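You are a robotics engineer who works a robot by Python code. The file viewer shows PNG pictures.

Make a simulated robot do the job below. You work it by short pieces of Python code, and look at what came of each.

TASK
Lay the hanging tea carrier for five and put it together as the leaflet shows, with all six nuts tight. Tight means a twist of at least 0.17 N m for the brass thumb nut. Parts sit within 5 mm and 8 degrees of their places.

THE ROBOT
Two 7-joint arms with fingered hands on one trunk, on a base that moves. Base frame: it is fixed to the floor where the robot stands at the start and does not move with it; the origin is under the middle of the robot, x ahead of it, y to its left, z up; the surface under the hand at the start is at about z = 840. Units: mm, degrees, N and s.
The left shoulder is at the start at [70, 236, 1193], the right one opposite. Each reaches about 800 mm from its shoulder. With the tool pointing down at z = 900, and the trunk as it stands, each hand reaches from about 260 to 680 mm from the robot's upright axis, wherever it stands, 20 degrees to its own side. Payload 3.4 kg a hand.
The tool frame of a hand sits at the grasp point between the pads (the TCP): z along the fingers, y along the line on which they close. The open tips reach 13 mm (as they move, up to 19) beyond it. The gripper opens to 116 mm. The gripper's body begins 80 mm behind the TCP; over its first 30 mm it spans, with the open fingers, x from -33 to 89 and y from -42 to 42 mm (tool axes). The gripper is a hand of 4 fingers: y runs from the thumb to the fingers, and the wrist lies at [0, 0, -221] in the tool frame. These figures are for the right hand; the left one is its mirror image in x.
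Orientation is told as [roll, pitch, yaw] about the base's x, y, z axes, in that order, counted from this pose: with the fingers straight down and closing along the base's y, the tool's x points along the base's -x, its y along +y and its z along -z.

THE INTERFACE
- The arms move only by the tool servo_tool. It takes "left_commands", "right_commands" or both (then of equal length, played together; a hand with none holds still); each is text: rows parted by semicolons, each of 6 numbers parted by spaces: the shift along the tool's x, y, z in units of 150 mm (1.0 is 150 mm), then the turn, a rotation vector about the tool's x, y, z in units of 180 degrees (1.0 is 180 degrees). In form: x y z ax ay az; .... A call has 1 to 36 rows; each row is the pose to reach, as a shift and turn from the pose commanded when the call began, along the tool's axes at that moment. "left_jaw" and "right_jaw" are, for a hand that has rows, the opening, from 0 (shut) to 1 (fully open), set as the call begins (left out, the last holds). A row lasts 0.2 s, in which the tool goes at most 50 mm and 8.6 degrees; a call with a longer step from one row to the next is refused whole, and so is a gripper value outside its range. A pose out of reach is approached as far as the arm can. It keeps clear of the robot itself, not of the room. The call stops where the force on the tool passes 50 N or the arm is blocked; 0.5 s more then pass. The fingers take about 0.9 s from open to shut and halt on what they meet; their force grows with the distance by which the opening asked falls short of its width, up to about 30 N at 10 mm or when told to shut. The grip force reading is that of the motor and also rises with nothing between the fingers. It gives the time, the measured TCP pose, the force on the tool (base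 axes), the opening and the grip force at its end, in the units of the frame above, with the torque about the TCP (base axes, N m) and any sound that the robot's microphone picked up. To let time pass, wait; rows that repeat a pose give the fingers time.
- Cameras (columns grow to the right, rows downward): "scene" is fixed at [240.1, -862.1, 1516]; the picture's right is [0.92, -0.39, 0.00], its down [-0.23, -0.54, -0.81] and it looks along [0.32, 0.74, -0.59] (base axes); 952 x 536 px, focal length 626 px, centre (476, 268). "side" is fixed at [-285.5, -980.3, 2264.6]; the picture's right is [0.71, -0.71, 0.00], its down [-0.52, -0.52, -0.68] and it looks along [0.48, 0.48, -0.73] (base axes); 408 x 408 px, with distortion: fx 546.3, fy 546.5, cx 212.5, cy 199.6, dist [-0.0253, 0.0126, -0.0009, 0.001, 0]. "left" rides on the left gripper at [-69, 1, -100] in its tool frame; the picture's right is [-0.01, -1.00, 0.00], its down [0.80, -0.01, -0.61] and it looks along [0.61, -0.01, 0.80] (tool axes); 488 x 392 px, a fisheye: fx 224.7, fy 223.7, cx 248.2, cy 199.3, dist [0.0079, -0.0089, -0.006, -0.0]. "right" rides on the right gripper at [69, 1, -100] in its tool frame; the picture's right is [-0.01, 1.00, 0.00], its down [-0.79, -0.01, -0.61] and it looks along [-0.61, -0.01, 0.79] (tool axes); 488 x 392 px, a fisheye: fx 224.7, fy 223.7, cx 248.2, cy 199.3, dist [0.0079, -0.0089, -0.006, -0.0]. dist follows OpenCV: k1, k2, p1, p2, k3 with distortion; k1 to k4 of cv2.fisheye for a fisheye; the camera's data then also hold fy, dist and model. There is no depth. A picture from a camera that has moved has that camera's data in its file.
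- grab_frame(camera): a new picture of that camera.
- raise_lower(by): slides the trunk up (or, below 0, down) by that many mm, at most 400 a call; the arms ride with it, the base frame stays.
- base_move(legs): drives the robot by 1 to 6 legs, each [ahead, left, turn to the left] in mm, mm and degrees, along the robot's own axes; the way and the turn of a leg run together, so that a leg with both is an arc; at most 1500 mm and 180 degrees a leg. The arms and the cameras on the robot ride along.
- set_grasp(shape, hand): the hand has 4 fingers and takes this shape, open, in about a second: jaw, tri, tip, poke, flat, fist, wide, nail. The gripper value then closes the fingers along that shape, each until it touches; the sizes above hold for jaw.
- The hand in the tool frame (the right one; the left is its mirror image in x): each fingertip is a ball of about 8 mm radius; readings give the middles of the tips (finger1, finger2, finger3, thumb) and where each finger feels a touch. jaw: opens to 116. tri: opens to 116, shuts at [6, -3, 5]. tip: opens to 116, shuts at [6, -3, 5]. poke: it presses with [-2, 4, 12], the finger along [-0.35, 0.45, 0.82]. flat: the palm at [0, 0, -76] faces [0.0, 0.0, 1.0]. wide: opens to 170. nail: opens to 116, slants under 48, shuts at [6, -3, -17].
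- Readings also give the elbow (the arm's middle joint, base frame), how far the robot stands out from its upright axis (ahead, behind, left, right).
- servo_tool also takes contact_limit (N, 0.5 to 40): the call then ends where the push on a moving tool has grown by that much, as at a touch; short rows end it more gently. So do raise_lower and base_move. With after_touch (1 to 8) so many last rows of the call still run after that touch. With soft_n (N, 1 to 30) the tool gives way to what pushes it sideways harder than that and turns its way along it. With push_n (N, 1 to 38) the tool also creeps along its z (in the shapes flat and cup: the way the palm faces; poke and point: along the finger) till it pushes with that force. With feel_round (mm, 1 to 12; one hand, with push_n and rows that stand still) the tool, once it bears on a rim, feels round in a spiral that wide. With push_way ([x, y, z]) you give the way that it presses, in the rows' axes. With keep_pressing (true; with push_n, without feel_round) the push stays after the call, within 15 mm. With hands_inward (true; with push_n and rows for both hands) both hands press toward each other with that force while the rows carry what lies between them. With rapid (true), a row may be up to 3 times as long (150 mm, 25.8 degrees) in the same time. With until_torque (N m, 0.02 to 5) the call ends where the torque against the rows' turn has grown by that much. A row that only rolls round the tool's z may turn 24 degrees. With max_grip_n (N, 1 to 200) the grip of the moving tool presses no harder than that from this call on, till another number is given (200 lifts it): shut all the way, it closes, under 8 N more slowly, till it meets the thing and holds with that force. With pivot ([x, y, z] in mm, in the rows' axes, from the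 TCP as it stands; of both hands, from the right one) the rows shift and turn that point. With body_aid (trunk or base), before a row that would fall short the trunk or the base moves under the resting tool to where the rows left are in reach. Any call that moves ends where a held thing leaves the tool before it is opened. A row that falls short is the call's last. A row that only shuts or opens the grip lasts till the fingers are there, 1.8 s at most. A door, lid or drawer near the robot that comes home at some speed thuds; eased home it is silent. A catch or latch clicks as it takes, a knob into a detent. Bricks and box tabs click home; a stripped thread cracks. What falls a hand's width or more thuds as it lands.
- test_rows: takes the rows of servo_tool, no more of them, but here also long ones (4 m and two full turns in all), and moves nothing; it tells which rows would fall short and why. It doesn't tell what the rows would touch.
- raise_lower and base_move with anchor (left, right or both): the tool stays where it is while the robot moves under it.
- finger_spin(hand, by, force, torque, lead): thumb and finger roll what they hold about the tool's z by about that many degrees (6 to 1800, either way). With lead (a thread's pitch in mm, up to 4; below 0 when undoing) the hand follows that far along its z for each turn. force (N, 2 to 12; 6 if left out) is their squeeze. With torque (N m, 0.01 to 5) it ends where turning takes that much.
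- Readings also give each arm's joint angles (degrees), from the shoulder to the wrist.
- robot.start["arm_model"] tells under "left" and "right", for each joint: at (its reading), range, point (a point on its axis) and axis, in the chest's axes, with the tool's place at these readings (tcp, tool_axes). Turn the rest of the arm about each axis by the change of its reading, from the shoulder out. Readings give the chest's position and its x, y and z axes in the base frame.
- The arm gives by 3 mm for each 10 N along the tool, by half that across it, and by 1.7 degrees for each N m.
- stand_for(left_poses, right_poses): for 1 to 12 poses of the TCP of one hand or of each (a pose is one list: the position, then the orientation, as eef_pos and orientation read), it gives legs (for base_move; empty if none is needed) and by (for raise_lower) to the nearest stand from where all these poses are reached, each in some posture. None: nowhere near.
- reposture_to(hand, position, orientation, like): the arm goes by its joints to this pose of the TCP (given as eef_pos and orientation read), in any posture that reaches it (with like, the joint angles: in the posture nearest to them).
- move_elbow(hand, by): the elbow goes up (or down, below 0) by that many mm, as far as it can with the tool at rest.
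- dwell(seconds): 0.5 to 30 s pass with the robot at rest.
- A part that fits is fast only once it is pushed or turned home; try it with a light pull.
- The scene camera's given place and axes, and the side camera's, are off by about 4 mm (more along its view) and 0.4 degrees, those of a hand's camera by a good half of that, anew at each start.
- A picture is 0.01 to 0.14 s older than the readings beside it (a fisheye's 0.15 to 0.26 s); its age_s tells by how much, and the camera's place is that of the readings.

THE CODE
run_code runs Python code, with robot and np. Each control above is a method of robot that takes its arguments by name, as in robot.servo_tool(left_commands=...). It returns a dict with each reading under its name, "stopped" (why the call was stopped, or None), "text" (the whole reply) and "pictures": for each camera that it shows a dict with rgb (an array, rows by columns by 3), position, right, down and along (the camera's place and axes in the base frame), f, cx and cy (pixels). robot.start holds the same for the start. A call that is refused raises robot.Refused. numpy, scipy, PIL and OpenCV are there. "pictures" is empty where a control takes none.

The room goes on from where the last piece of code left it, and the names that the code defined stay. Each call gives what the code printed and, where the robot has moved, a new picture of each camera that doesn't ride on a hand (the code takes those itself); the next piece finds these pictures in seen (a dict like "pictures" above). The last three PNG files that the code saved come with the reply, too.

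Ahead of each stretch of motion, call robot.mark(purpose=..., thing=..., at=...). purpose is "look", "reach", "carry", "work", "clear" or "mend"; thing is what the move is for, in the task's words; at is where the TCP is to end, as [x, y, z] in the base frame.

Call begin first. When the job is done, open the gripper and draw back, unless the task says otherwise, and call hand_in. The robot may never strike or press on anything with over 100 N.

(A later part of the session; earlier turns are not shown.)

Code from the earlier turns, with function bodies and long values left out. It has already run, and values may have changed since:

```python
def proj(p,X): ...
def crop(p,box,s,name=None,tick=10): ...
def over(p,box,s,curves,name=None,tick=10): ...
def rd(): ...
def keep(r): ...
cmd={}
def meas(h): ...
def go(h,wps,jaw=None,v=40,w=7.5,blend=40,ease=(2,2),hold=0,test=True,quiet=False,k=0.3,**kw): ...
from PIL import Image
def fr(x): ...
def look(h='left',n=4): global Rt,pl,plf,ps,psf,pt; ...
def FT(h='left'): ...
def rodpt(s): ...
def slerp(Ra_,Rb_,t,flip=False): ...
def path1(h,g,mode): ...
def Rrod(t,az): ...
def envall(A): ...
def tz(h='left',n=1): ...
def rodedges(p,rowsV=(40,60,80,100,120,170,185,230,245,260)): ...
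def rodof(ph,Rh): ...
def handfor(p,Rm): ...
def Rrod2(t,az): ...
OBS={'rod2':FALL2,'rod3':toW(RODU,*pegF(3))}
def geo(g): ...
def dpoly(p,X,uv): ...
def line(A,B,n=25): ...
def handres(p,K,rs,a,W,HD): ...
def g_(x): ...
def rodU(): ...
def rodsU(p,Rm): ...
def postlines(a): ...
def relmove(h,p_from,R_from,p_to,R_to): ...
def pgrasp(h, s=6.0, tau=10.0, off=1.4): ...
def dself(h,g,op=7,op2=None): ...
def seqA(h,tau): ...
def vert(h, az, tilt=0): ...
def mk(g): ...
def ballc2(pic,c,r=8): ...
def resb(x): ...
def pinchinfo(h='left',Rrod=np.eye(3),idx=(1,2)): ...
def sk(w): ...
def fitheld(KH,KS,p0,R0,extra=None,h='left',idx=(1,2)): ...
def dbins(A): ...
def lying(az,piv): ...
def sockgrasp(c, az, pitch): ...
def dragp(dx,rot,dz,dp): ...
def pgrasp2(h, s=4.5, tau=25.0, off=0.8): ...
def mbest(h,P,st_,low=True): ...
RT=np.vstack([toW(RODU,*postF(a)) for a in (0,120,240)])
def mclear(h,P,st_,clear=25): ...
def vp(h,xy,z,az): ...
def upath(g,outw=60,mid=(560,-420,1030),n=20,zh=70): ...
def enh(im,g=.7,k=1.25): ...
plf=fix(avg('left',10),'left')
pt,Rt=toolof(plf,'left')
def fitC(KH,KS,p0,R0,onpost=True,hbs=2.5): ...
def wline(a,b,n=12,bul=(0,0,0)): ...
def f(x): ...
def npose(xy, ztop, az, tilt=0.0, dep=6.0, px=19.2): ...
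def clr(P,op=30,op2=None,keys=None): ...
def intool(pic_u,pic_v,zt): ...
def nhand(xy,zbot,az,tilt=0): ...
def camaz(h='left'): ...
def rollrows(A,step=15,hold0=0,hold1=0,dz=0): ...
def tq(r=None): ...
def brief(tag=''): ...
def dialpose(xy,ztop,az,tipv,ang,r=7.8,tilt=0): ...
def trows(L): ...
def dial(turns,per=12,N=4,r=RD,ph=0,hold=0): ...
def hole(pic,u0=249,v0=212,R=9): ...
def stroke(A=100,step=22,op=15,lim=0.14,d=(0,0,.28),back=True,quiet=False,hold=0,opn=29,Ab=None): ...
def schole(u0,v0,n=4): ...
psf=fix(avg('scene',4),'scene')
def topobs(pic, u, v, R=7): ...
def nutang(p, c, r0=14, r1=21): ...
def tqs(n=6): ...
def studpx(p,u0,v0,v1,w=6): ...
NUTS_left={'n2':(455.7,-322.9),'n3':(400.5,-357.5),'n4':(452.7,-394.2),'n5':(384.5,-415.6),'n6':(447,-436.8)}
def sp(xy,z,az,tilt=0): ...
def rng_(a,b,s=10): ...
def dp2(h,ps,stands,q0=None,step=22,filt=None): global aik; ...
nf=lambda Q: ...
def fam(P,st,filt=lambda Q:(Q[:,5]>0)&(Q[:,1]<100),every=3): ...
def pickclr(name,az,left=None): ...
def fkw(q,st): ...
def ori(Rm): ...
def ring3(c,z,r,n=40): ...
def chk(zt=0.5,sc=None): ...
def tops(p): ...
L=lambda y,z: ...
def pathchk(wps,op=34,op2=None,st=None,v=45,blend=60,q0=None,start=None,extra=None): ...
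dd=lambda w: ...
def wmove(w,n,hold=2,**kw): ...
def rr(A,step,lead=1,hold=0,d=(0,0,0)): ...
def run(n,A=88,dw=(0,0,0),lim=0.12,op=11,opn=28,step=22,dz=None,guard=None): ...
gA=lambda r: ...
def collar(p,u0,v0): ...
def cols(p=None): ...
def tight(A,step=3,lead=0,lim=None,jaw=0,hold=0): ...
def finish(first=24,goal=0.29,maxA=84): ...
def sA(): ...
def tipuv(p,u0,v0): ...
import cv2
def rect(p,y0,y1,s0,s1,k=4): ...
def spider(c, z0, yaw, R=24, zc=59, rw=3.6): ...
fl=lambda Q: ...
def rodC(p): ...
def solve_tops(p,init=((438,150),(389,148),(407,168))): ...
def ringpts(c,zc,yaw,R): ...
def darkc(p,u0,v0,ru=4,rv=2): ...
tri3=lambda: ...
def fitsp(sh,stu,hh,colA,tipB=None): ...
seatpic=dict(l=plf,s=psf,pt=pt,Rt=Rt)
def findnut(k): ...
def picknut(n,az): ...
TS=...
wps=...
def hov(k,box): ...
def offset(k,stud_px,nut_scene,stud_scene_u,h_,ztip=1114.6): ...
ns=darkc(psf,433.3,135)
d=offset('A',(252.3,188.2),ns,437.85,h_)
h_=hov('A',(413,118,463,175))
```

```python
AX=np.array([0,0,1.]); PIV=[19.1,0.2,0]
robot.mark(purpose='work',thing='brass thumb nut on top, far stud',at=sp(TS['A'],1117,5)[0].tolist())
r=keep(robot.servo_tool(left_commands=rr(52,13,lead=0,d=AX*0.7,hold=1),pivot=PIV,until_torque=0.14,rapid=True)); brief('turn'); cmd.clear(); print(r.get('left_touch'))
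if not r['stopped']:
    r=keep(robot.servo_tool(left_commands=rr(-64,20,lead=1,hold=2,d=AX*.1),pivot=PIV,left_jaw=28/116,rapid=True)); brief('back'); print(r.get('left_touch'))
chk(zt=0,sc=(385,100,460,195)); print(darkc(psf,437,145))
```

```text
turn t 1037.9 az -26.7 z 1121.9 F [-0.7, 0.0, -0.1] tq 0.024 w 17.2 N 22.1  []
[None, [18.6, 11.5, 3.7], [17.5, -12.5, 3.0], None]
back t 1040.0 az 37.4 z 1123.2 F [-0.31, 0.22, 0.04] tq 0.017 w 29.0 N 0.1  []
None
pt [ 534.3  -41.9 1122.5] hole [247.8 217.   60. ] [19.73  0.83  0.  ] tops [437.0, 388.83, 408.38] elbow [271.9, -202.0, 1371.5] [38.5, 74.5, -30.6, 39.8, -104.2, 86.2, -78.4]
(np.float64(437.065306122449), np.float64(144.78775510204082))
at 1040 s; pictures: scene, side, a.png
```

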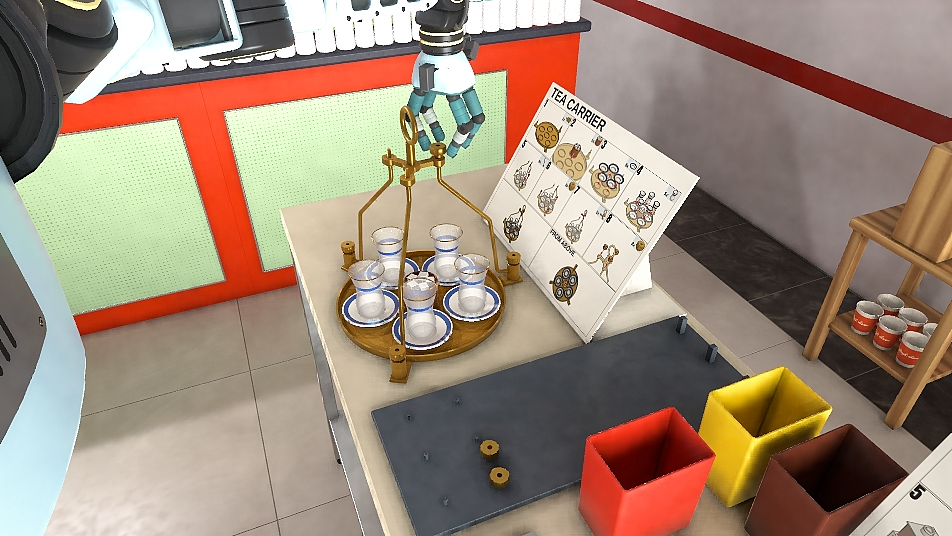

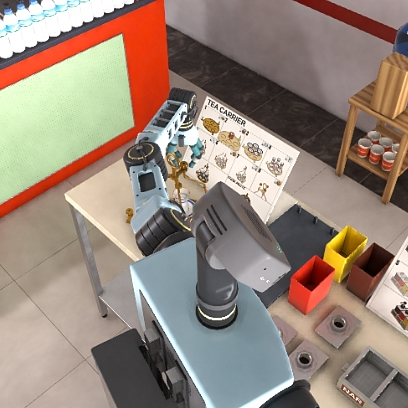

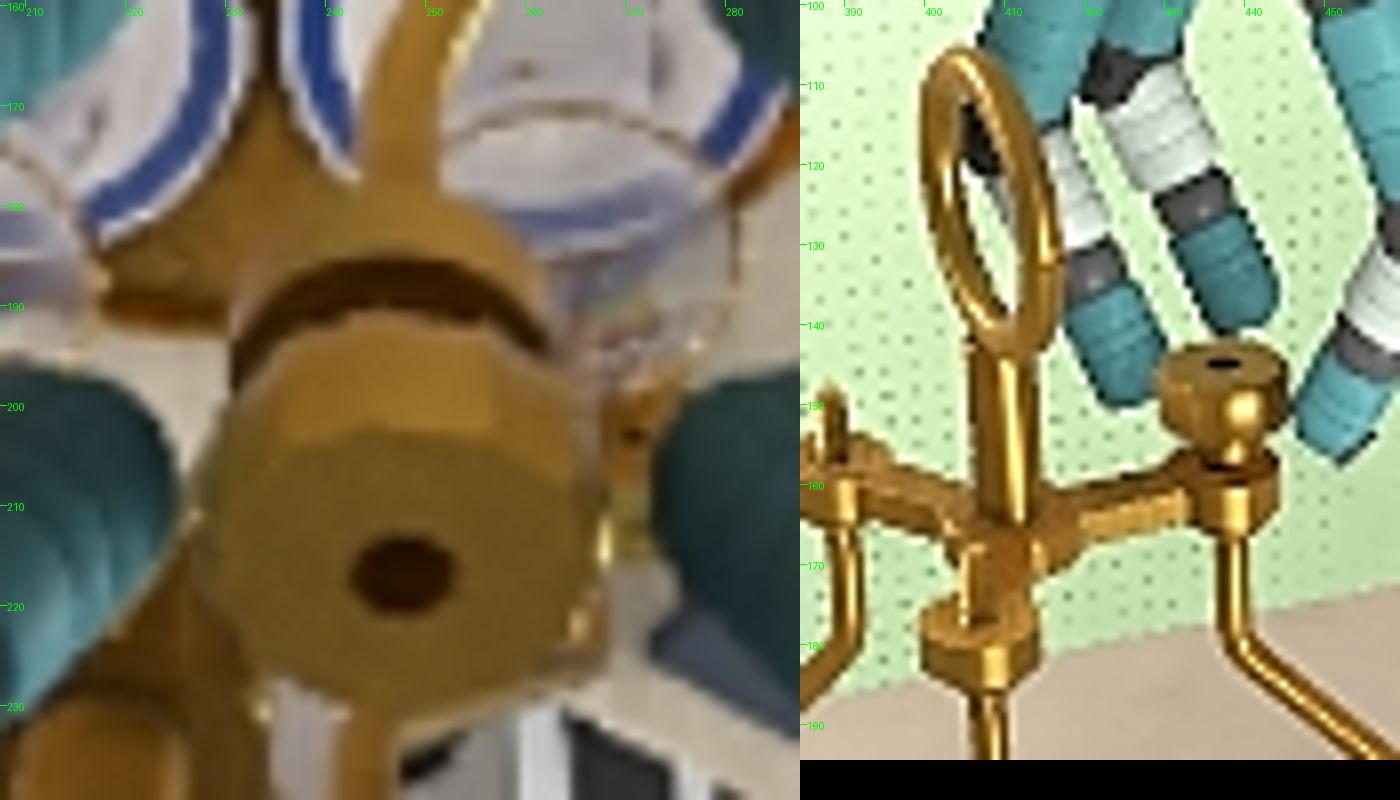

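```python
PIV=[19.0,0.2,0]
def run(n,A=88,dw=(0,0,0),lim=0.12,op=10,opn=28,step=22,dz=None,guard=None,quiet=False):
    dz=A/360 if dz is None else dz
    for i in range(n):
        Rm=meas('left')[1]; d=Rm.T@np.array(dw,float) if i==0 else np.zeros(3)
        r=keep(robot.servo_tool(left_commands=rr(A,step,lead=2,d=d),pivot=PIV,left_jaw=op/116,max_grip_n=200,until_torque=lim,rapid=True)); cmd.clear()
        print('t',r['time'],'az %.0f'%camaz(),'z',r['left_eef_pos'][2],'F',r['left_ft_force'],'tq',tq(),'N',r['left_finger_force'],r['stopped'] or '')
        if r['stopped']: return False
        r=keep(robot.servo_tool(left_commands=rr(-A,22,lead=1,hold=2 if i==n-1 else 0,d=AX*dz),pivot=PIV,left_jaw=opn/116,rapid=True))
        if r['stopped']: brief('back'); return False
        if guard and not guard(r): print('guard',r['left_elbow']); return False
    return True
run(8,A=64,dw=Rt@[0.4,0.5,0])
chk(zt=0,sc=(385,100,460,195)); print(darkc(psf,437,146))
```

```text
t 1041.8 az -27 z 1122.1 F [1.0, -1.1, -2.2] tq 0.01 N 17.1 
t 1045.3 az -27 z 1121.5 F [0.5, 0.1, 0.6] tq 0.036 N 18.4 
t 1049.1 az -27 z 1122.1 F [0.3, 1.7, -1.0] tq 0.041 N 12.4 
t 1052.8 az -27 z 1121.0 F [0.2, 1.2, -1.1] tq 0.052 N 18.2 
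t 1056.2 az -27 z 1121.9 F [0.9, 0.5, -1.0] tq -0.004 N 16.5 
t 1059.8 az -27 z 1121.0 F [-1.3, 0.4, -1.9] tq 0.015 N 12.1 
t 1063.4 az -27 z 1121.8 F [-0.9, -0.3, -1.8] tq 0.027 N 11.1 
t 1066.9 az -27 z 1121.0 F [0.2, -1.3, -0.5] tq 0.02 N 15.6 
pt [ 534.4  -42.7 1121.8] hole [247.8 215.8  65. ] [18.74  0.86  0.  ] tops [437.01, 388.98, 408.21] elbow [271.2, -197.2, 1375.0] [39.5, 75.1, -33.8, 39.9, -102.2, 85.5, -78.1]
(np.float64(437.6077551674411), np.float64(145.46354750841212))
at 1069 s; pictures: scene, side, a.png
```

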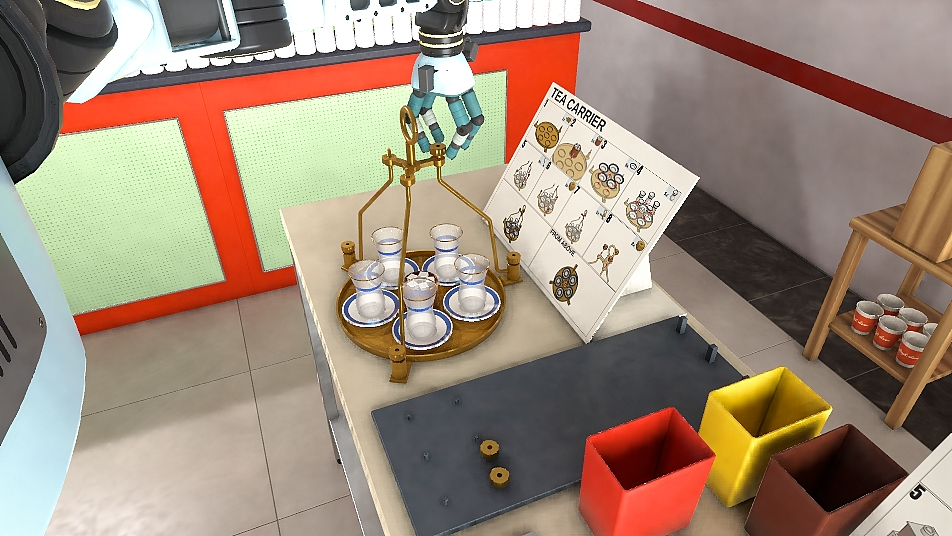

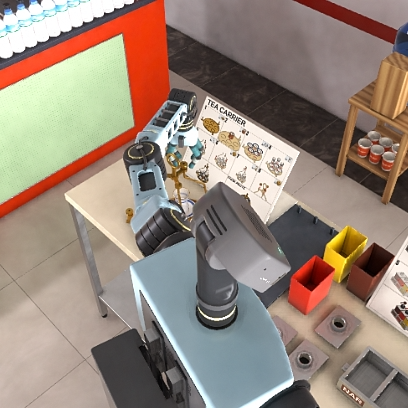

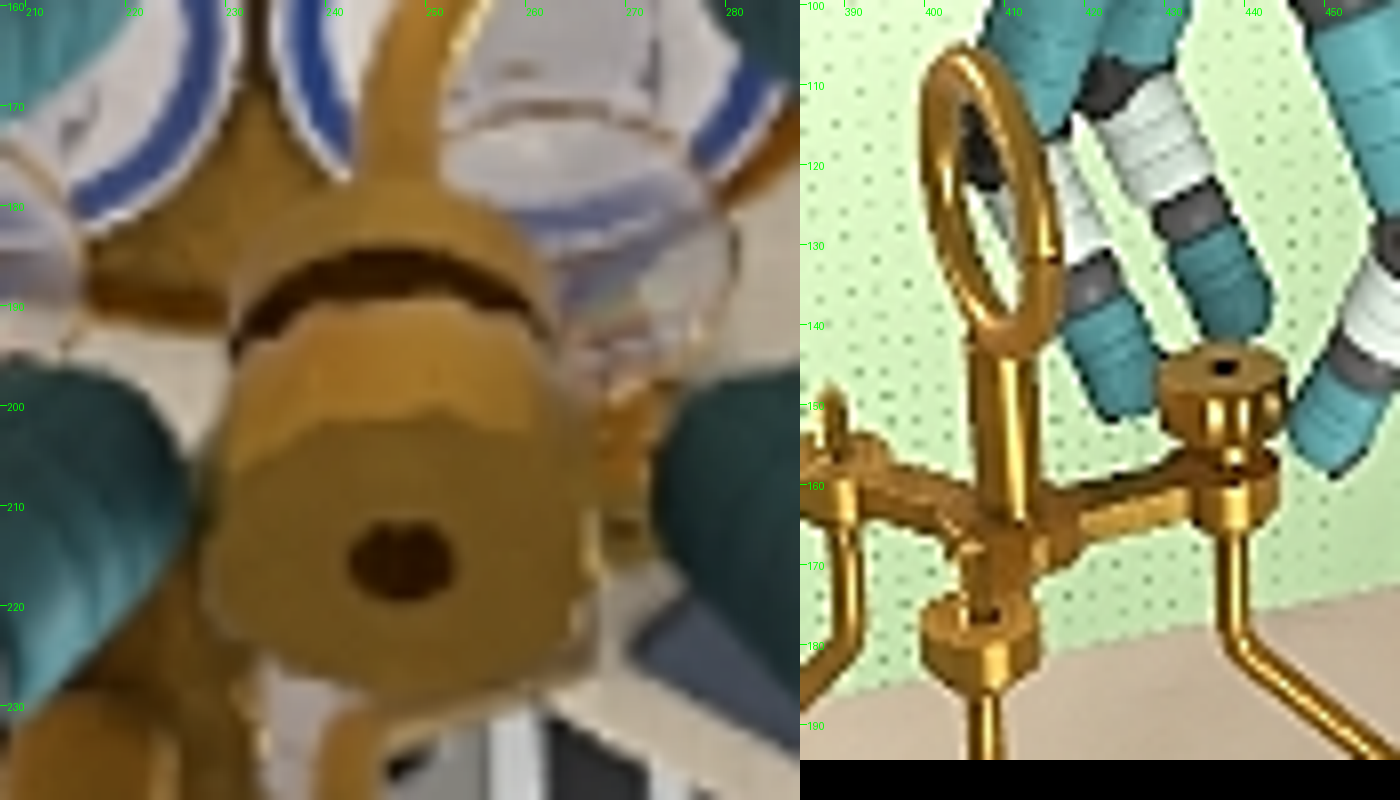

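```python
run(12,A=66,dw=Rt@[0,0.3,0])
chk(zt=0,sc=(385,100,460,195)); print(darkc(psf,437,147))
```

```text
t 1070.3 az -29 z 1120.4 F [-0.2, 0.4, 1.3] tq -0.015 N 10.7 
t 1073.8 az -29 z 1121.3 F [-1.1, 1.0, 0.9] tq 0.056 N 19.1 
t 1077.3 az -29 z 1119.4 F [-0.7, -0.8, -2.2] tq 0.01 N 18.3 
t 1080.8 az -29 z 1121.2 F [1.0, -0.2, -2.9] tq 0.036 N 14.0 
t 1084.1 az -29 z 1119.5 F [-1.6, 0.0, -2.8] tq 0.035 N 19.1 
t 1087.7 az -29 z 1119.4 F [-0.3, 3.0, -1.5] tq 0.027 N 19.8 
t 1091.3 az -29 z 1119.1 F [-0.8, 0.8, -1.9] tq 0.026 N 13.3 
t 1094.8 az -29 z 1120.0 F [-0.3, -0.2, 0.2] tq -0.026 N 17.8 
t 1098.2 az -29 z 1120.2 F [1.6, -0.2, -1.6] tq 0.042 N 18.7 
t 1102.0 az -29 z 1118.4 F [-0.6, -0.2, -1.8] tq 0.001 N 20.4 
t 1105.7 az -29 z 1117.7 F [0.8, 0.4, -2.7] tq 0.074 N 17.0 
t 1109.0 az -29 z 1118.4 F [-0.1, 0.8, 0.2] tq 0.022 N 11.2 
pt [ 533.3  -42.2 1117.7] hole [249.4 216.8  64. ] [19.54 -0.12  0.  ] tops [436.95, 388.95, 408.14] elbow [269.1, -200.2, 1371.6] [35.0, 73.3, -25.7, 39.9, -106.5, 85.8, -78.5]
(np.float64(437.13585329341316), np.float64(146.69124251497007))
at 1111 s; pictures: scene, side, a.png
```

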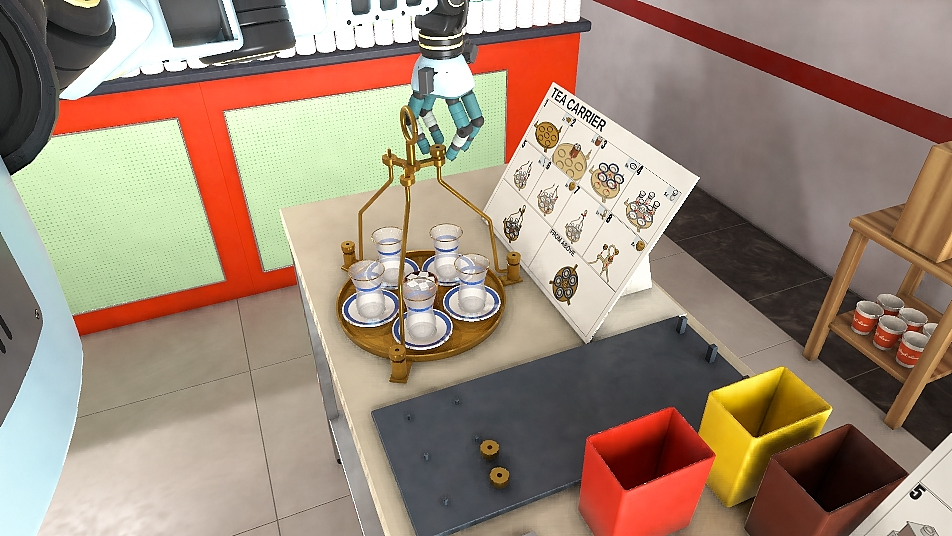

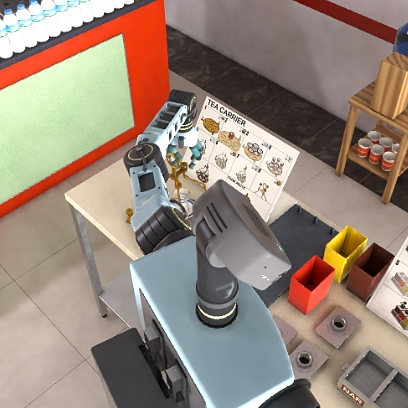

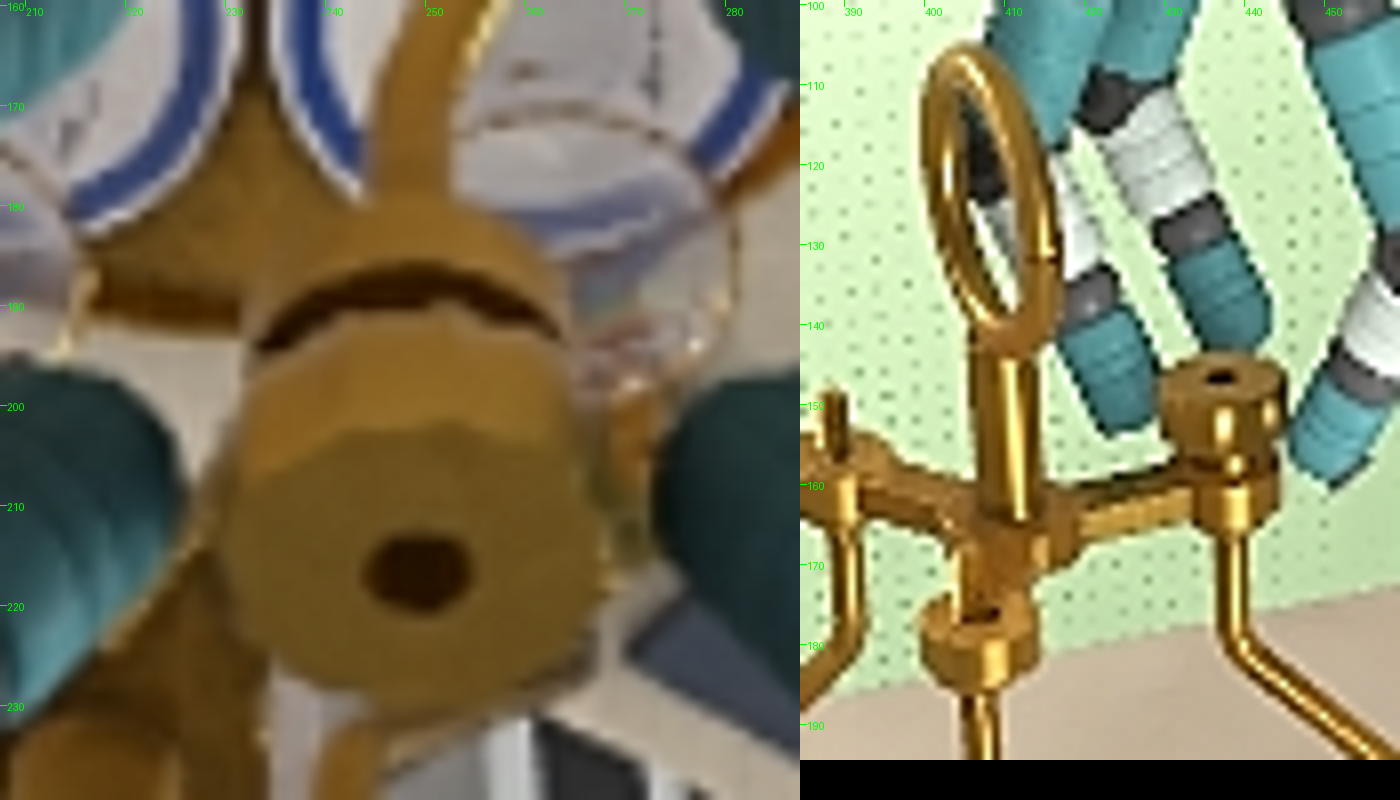

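```python
def seat(nmax,A,dz=None,thr=0.095):
    dz=A/360*0.9 if dz is None else dz; prev=0
    for i in range(nmax):
        r=keep(robot.servo_tool(left_commands=rr(A,22 if prev<0.06 else 13,lead=2),pivot=PIV,left_jaw=10/116,max_grip_n=200,until_torque=0.15,rapid=True)); cmd.clear(); t_=tq(); prev=t_
        print('t',r['time'],'az %.0f'%camaz(),'z',r['left_eef_pos'][2],'F',r['left_ft_force'],'tq',t_,'N',r['left_finger_force'],r['stopped'] or '')
        if r['stopped']: return 'closed'
        last_=t_>thr or i==nmax-1
        r=keep(robot.servo_tool(left_commands=rr(-A,22,lead=1,hold=2 if last_ else 0,d=AX*dz),pivot=PIV,left_jaw=28/116,rapid=True))
        if r['stopped']: brief('back'); return 'stop'
        if t_>thr: return 'open'
    return 'free'
print(seat(10,66))
chk(zt=0,sc=(385,100,460,195)); print(darkc(psf,437,148))
```

```text
t 1112.5 az -29 z 1117.9 F [-0.7, 0.9, 0.6] tq 0.018 N 15.3 
t 1115.9 az -29 z 1117.6 F [-1.8, -1.0, 0.4] tq 0.017 N 20.7 
t 1119.7 az -29 z 1118.2 F [0.0, 0.6, -0.4] tq 0.03 N 11.2 
t 1123.1 az -29 z 1117.3 F [-0.6, 0.8, -1.7] tq 0.018 N 20.1 
t 1126.9 az -29 z 1115.7 F [-1.1, 1.6, -1.6] tq 0.026 N 18.0 
t 1130.3 az -29 z 1118.6 F [0.7, 0.5, 2.6] tq 0.055 N 0.0 
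t 1134.1 az -29 z 1118.7 F [0.1, 1.5, -1.0] tq 0.046 N 12.7 
t 1137.6 az -28 z 1116.1 F [2.0, -1.3, -0.2] tq 0.107 N 19.1 
open
pt [ 533.7  -43.  1117. ] hole [249.8 216.8  65. ] [19.5  -0.34  0.  ] tops [437.12, 389.38, 407.65] elbow [270.3, -204.2, 1370.2] [35.3, 72.2, -23.7, 38.5, -108.5, 86.5, -79.7]
(np.float64(437.44012277347286), np.float64(147.16896447620007))
at 1140 s; pictures: scene, side, a.png
```

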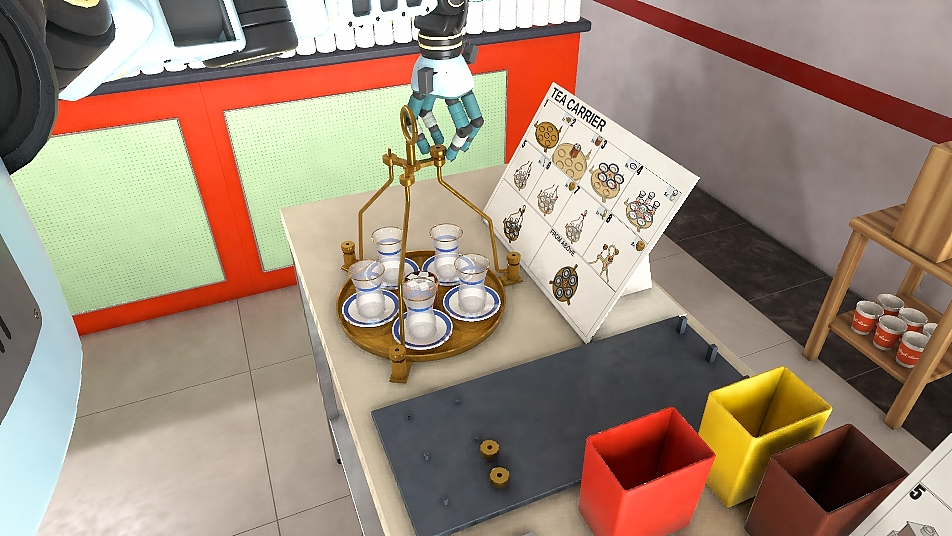

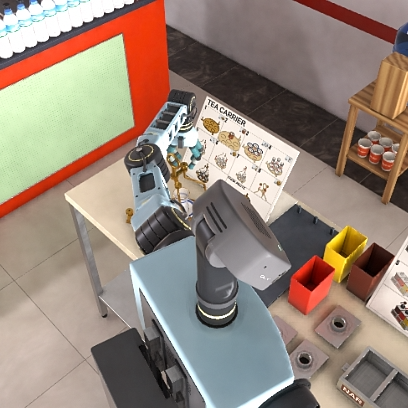

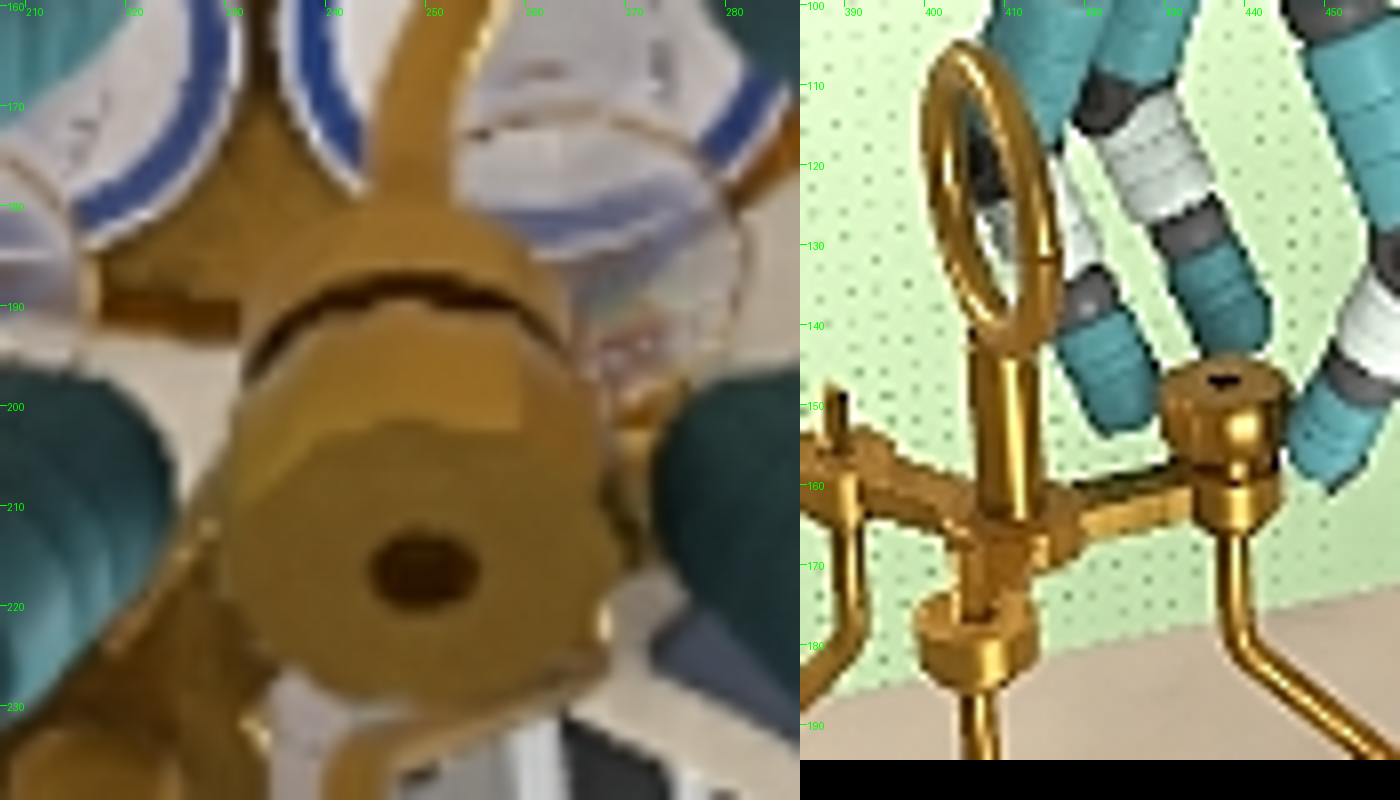

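```python
def finish(first=30,goal=0.28,maxA=66,step=4):
    tot=0; A=first; t_=0
    while A>=4:
        r=tight(A,step=step,lead=3 if tot==0 else 0,lim=0.33); tot+=A; t_=tq()
        if r['stopped'] or t_>goal-0.015: return t_,tot,True
        A=min(float(np.clip((goal+0.01-t_)/0.004,8,24)),maxA-tot)
    return t_,tot,False
res=finish(); print(res)
look('left',2); print(tops(psf))
im=Image.new('RGB',(1400,800)); im.paste(crop(plf,(208,160,288,240),10),(0,0)); im.paste(crop(psf,(375,100,460,195),7),(800,0)); im.save('a.png')
```

```text
tight t 1145.1 az 8.0 z 1115.2 F [10.4, 0.7, 0.3] tq 0.248 w 5.0 N 29.7  []
tight t 1146.2 az -2.7 z 1116.5 F [10.5, -1.6, -2.0] tq 0.241 w 5.0 N 30.9  []
tight t 1147.4 az -14.8 z 1116.0 F [10.5, -3.5, -0.1] tq 0.299 w 5.0 N 29.9  []
(0.299, 52.750000000000014, True)
[433.27, 388.91, 406.58]
at 1147 s; pictures: scene, side, a.png
```

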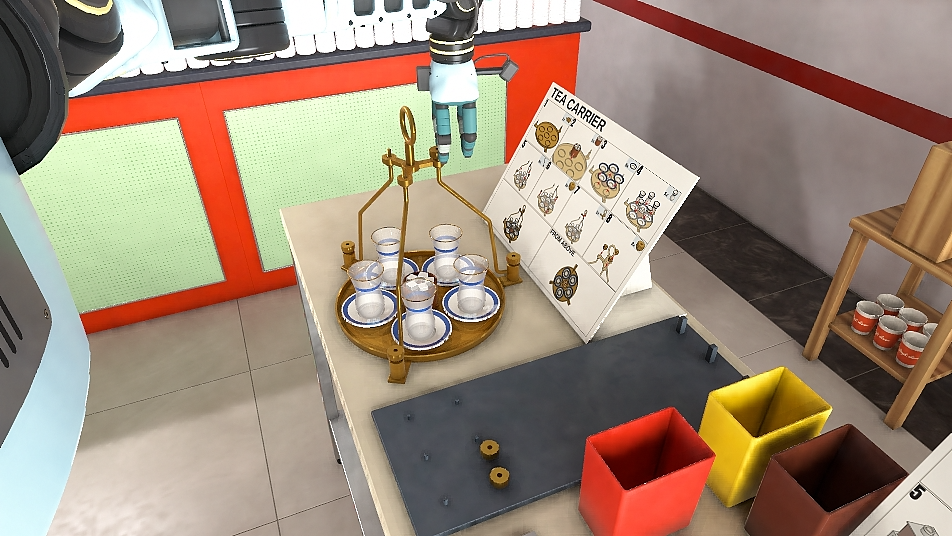

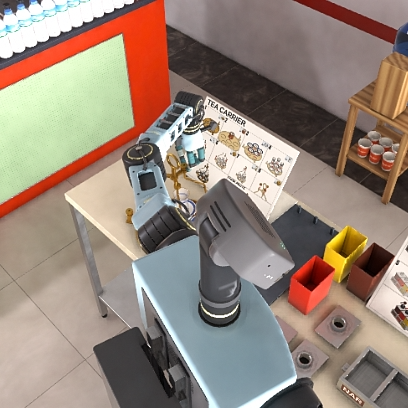

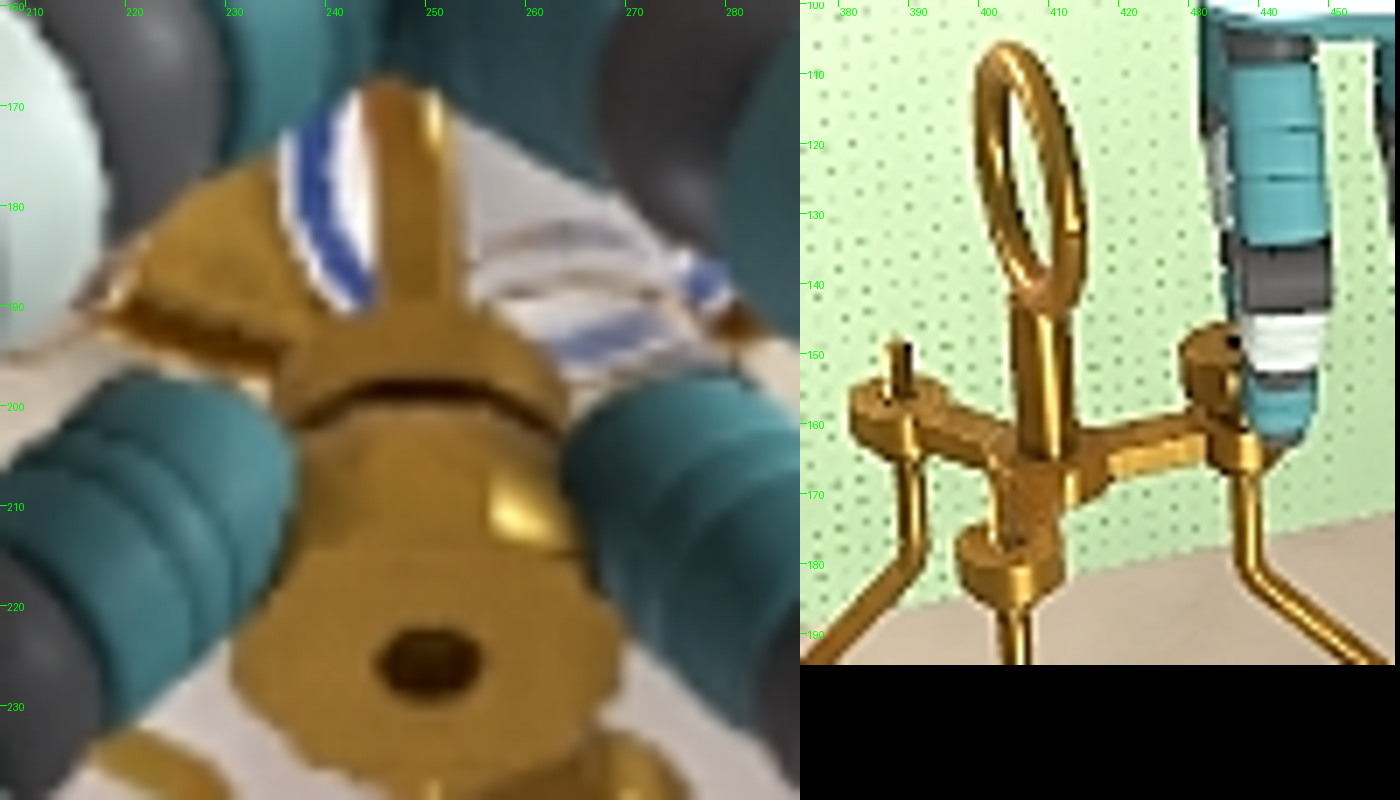

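```python
robot.mark(purpose='clear',thing='brass thumb nut on top, far stud',at=[545,-60,1160])
r=keep(robot.servo_tool(left_commands='0 0 0 0 0 0; 0 0 0 0 0 0; 0 0 0 0 0 0',left_jaw=30/116)); brief('open'); cmd.clear()
look('left',6); print(pt,tops(psf),hole(plf,249,220,10))
a=crop(seatpic['s'],(325,95,545,395),3.3,tick=20); b=crop(psf,(325,95,545,395),3.3,tick=20); im=Image.new('RGB',(a.width*2,a.height)); im.paste(a,(0,0)); im.paste(b,(a.width,0)); im.save('a.png')
crop(plf,(124,40,372,300),4,'b.png',tick=20)
def shift(a,b,box):
    g=lambda p: cv2.cvtColor(p['rgb'],cv2.COLOR_RGB2GRAY).astype(np.float32)
    A_=g(a)[box[1]:box[3],box[0]:box[2]]; W=np.array([[1,0,box[0]],[0,1,box[1]]],np.float32)
    cc,W=cv2.findTransformECC(A_,g(b),W,cv2.MOTION_TRANSLATION,(3,100,1e-5),None,1); return (W[:,2]-box[:2]).round(2),round(cc,2)
for nm,box in (('lugC',(385,340,412,386)),('lugA',(503,248,526,285)),('lugB',(339,238,357,262))): print(nm,shift(seatpic['s'],psf,box))
```

```text
open t 1150.6 az -14.0 z 1117.2 F [3.67, 0.05, -0.47] tq 0.039 w 28.7 N 0.0  []
[ 542.14270394  -63.18988847 1116.24101303] [433.18, 386.62, 404.22] None
lugC (array([-3.36,  0.71]), 0.89)
lugA (array([-1.7 , -0.82]), 0.79)
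lugB (array([-3.78,  0.6 ]), 0.93)
at 1151 s; pictures: scene, side, a.png, b.png
```

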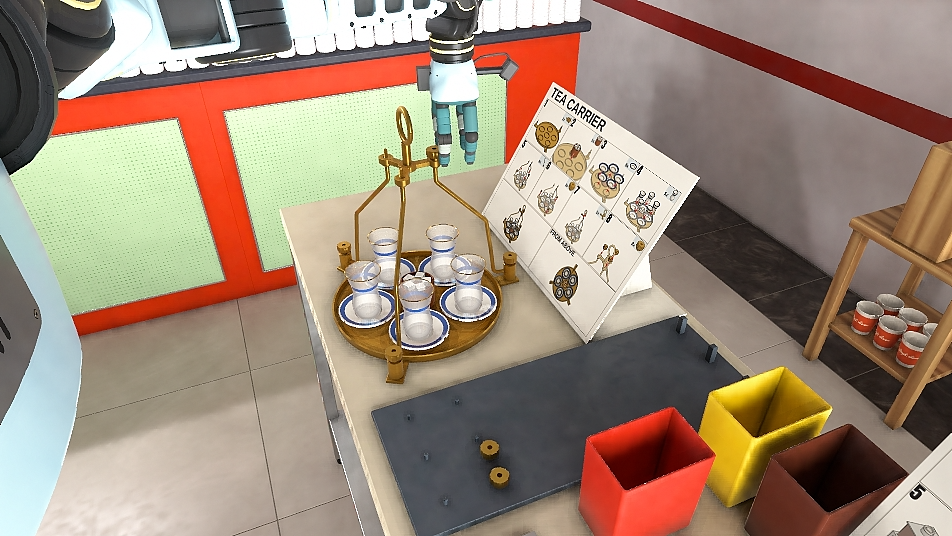

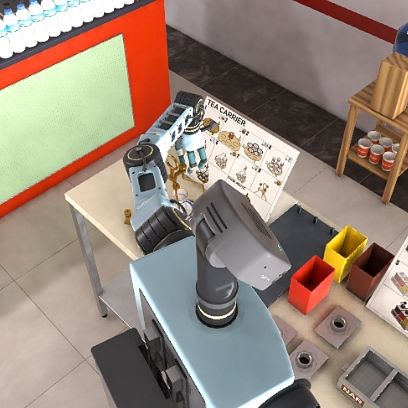

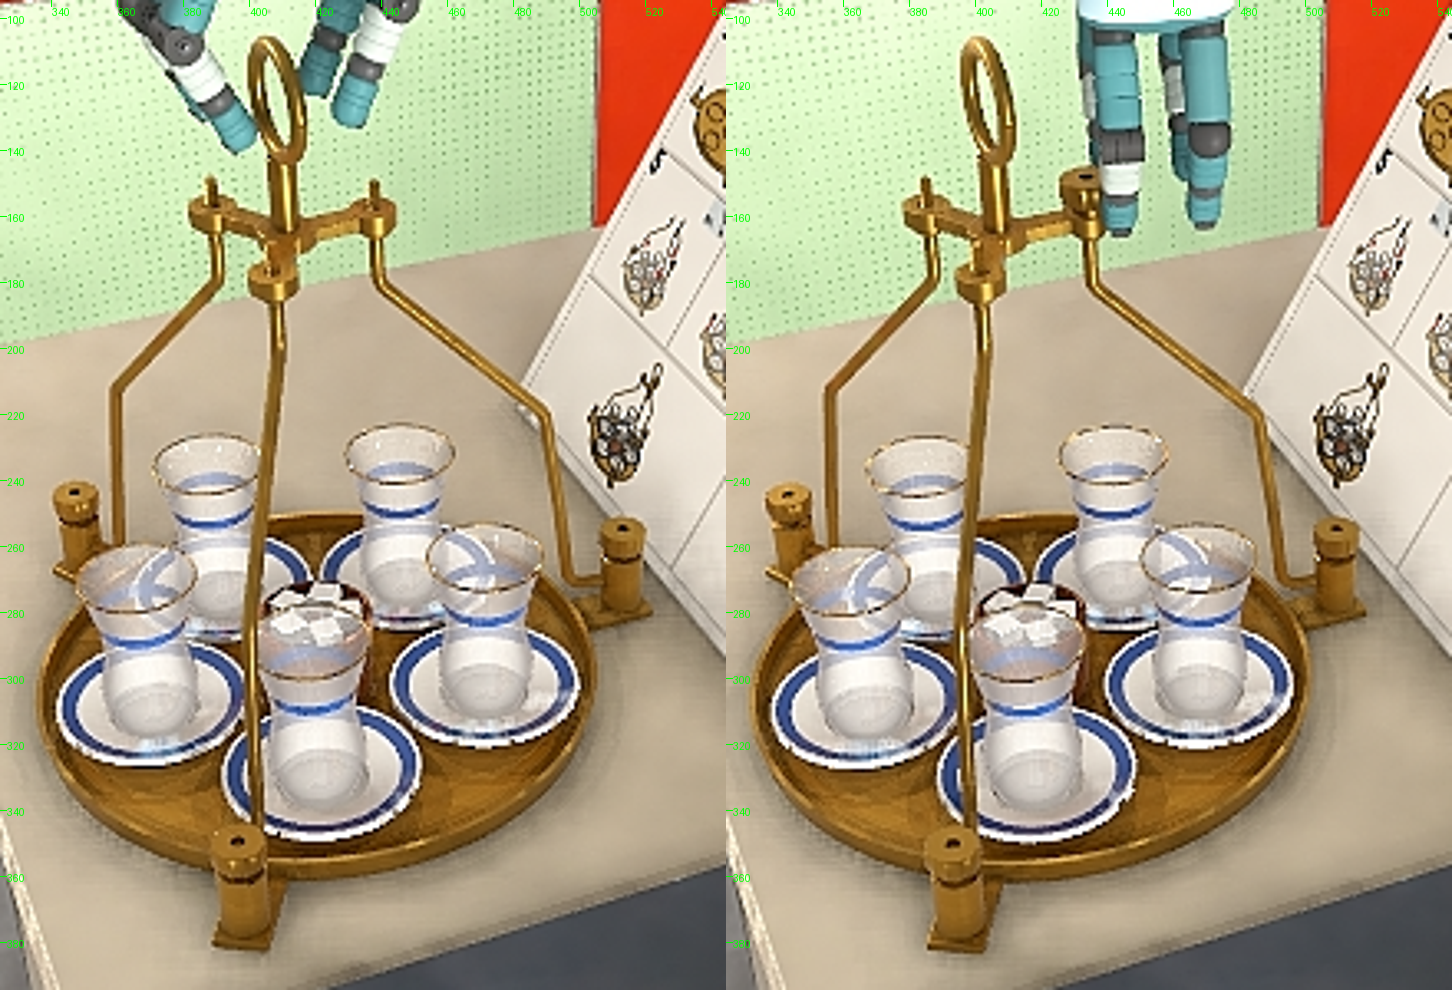

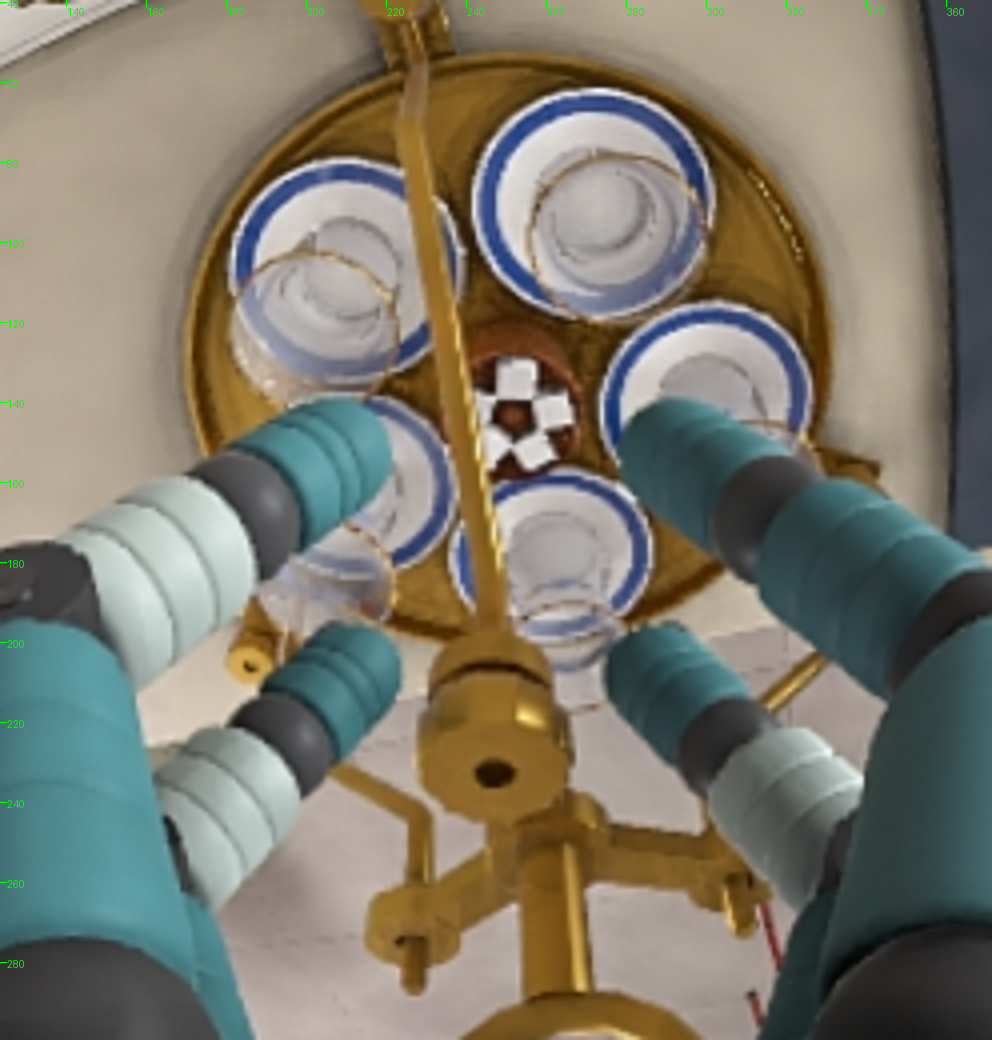

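```python
NUTS_left.pop('n5',None)
for k in OBS: OBS[k]=OBS[k]+[-5.5,0,0,0]
RT=RT+[-5.5,0,0,0]; SPI=spider((470,-58),1094,2,zc=65.5,rw=3.9)
print({a:round(pickclr('n4',a)) for a in range(115,156,5)})
p,Rm=meas('left'); Pk=sp(NUTS_left['n4'],930,135)
wps=[(p+[12,-3,35],Rm),(np.array([565,-150,1165.]),vert('left',10)),(np.array([500,-340,1080.]),vert('left',85)),Pk]
ps,qs=pathchk(wps,op=34,v=42,blend=45)
robot.mark(purpose='reach',thing='brass thumb nut',at=sp(NUTS_left['n4'],865,135)[0].tolist())
go('left',wps,v=42,w=8.3,blend=45,hold=2,jaw=34)
n=findnut('n4'); crop(psf,(325,95,545,395),4,'b.png',tick=20)
```

```text
{115: 0, 120: 1, 125: 1, 130: 2, 135: 4, 140: 5, 145: 4, 150: 2, 155: 1}
23 rows {'leaf': 228, 'glass': 158, 'bins': 104, 'table': 73, 'spider': 24, 'rod3': 21, 'rod1': 74, 'rod2': 56, 'nutB': 291, 'nutC': 141, 'nutA': 233} arm 194 err 0.0 margin 11 [   3.   62.  -36.   99. -126.   67.   88.]
every row is in reach
left fingertips at the last pose, as now bent (base frame): [[398.0, -375.0, 922.0], [423.0, -403.0, 922.0], [457.0, -371.0, 922.0], [430.0, -344.0, 923.0]]
t 1156.2  | pos [426.3, -372.6, 927.8] ori [-0.4, -0.5, 133.5] F [-0.4, -0.2, 0.0] T [-0.02, -0.02, -0.04] w 33.0 grip 0.1 q [   2.   66.  -39.  102. -126.   64.   88.]
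      left_mean force: [-0.04, 0.11, 0.0]
[251.61086188 180.84586741] (np.float64(252.97108190091), np.float64(180.35834175935287), np.int64(35)) [ 453.1955699  -393.05327293  864.        ] [ 426.8732441  -371.46344027  927.19410804] [ 426.3 -372.6  927.8] [223.1, -203.1, 1300.1]
at 1156 s; pictures: scene, side, a.png, b.png
```

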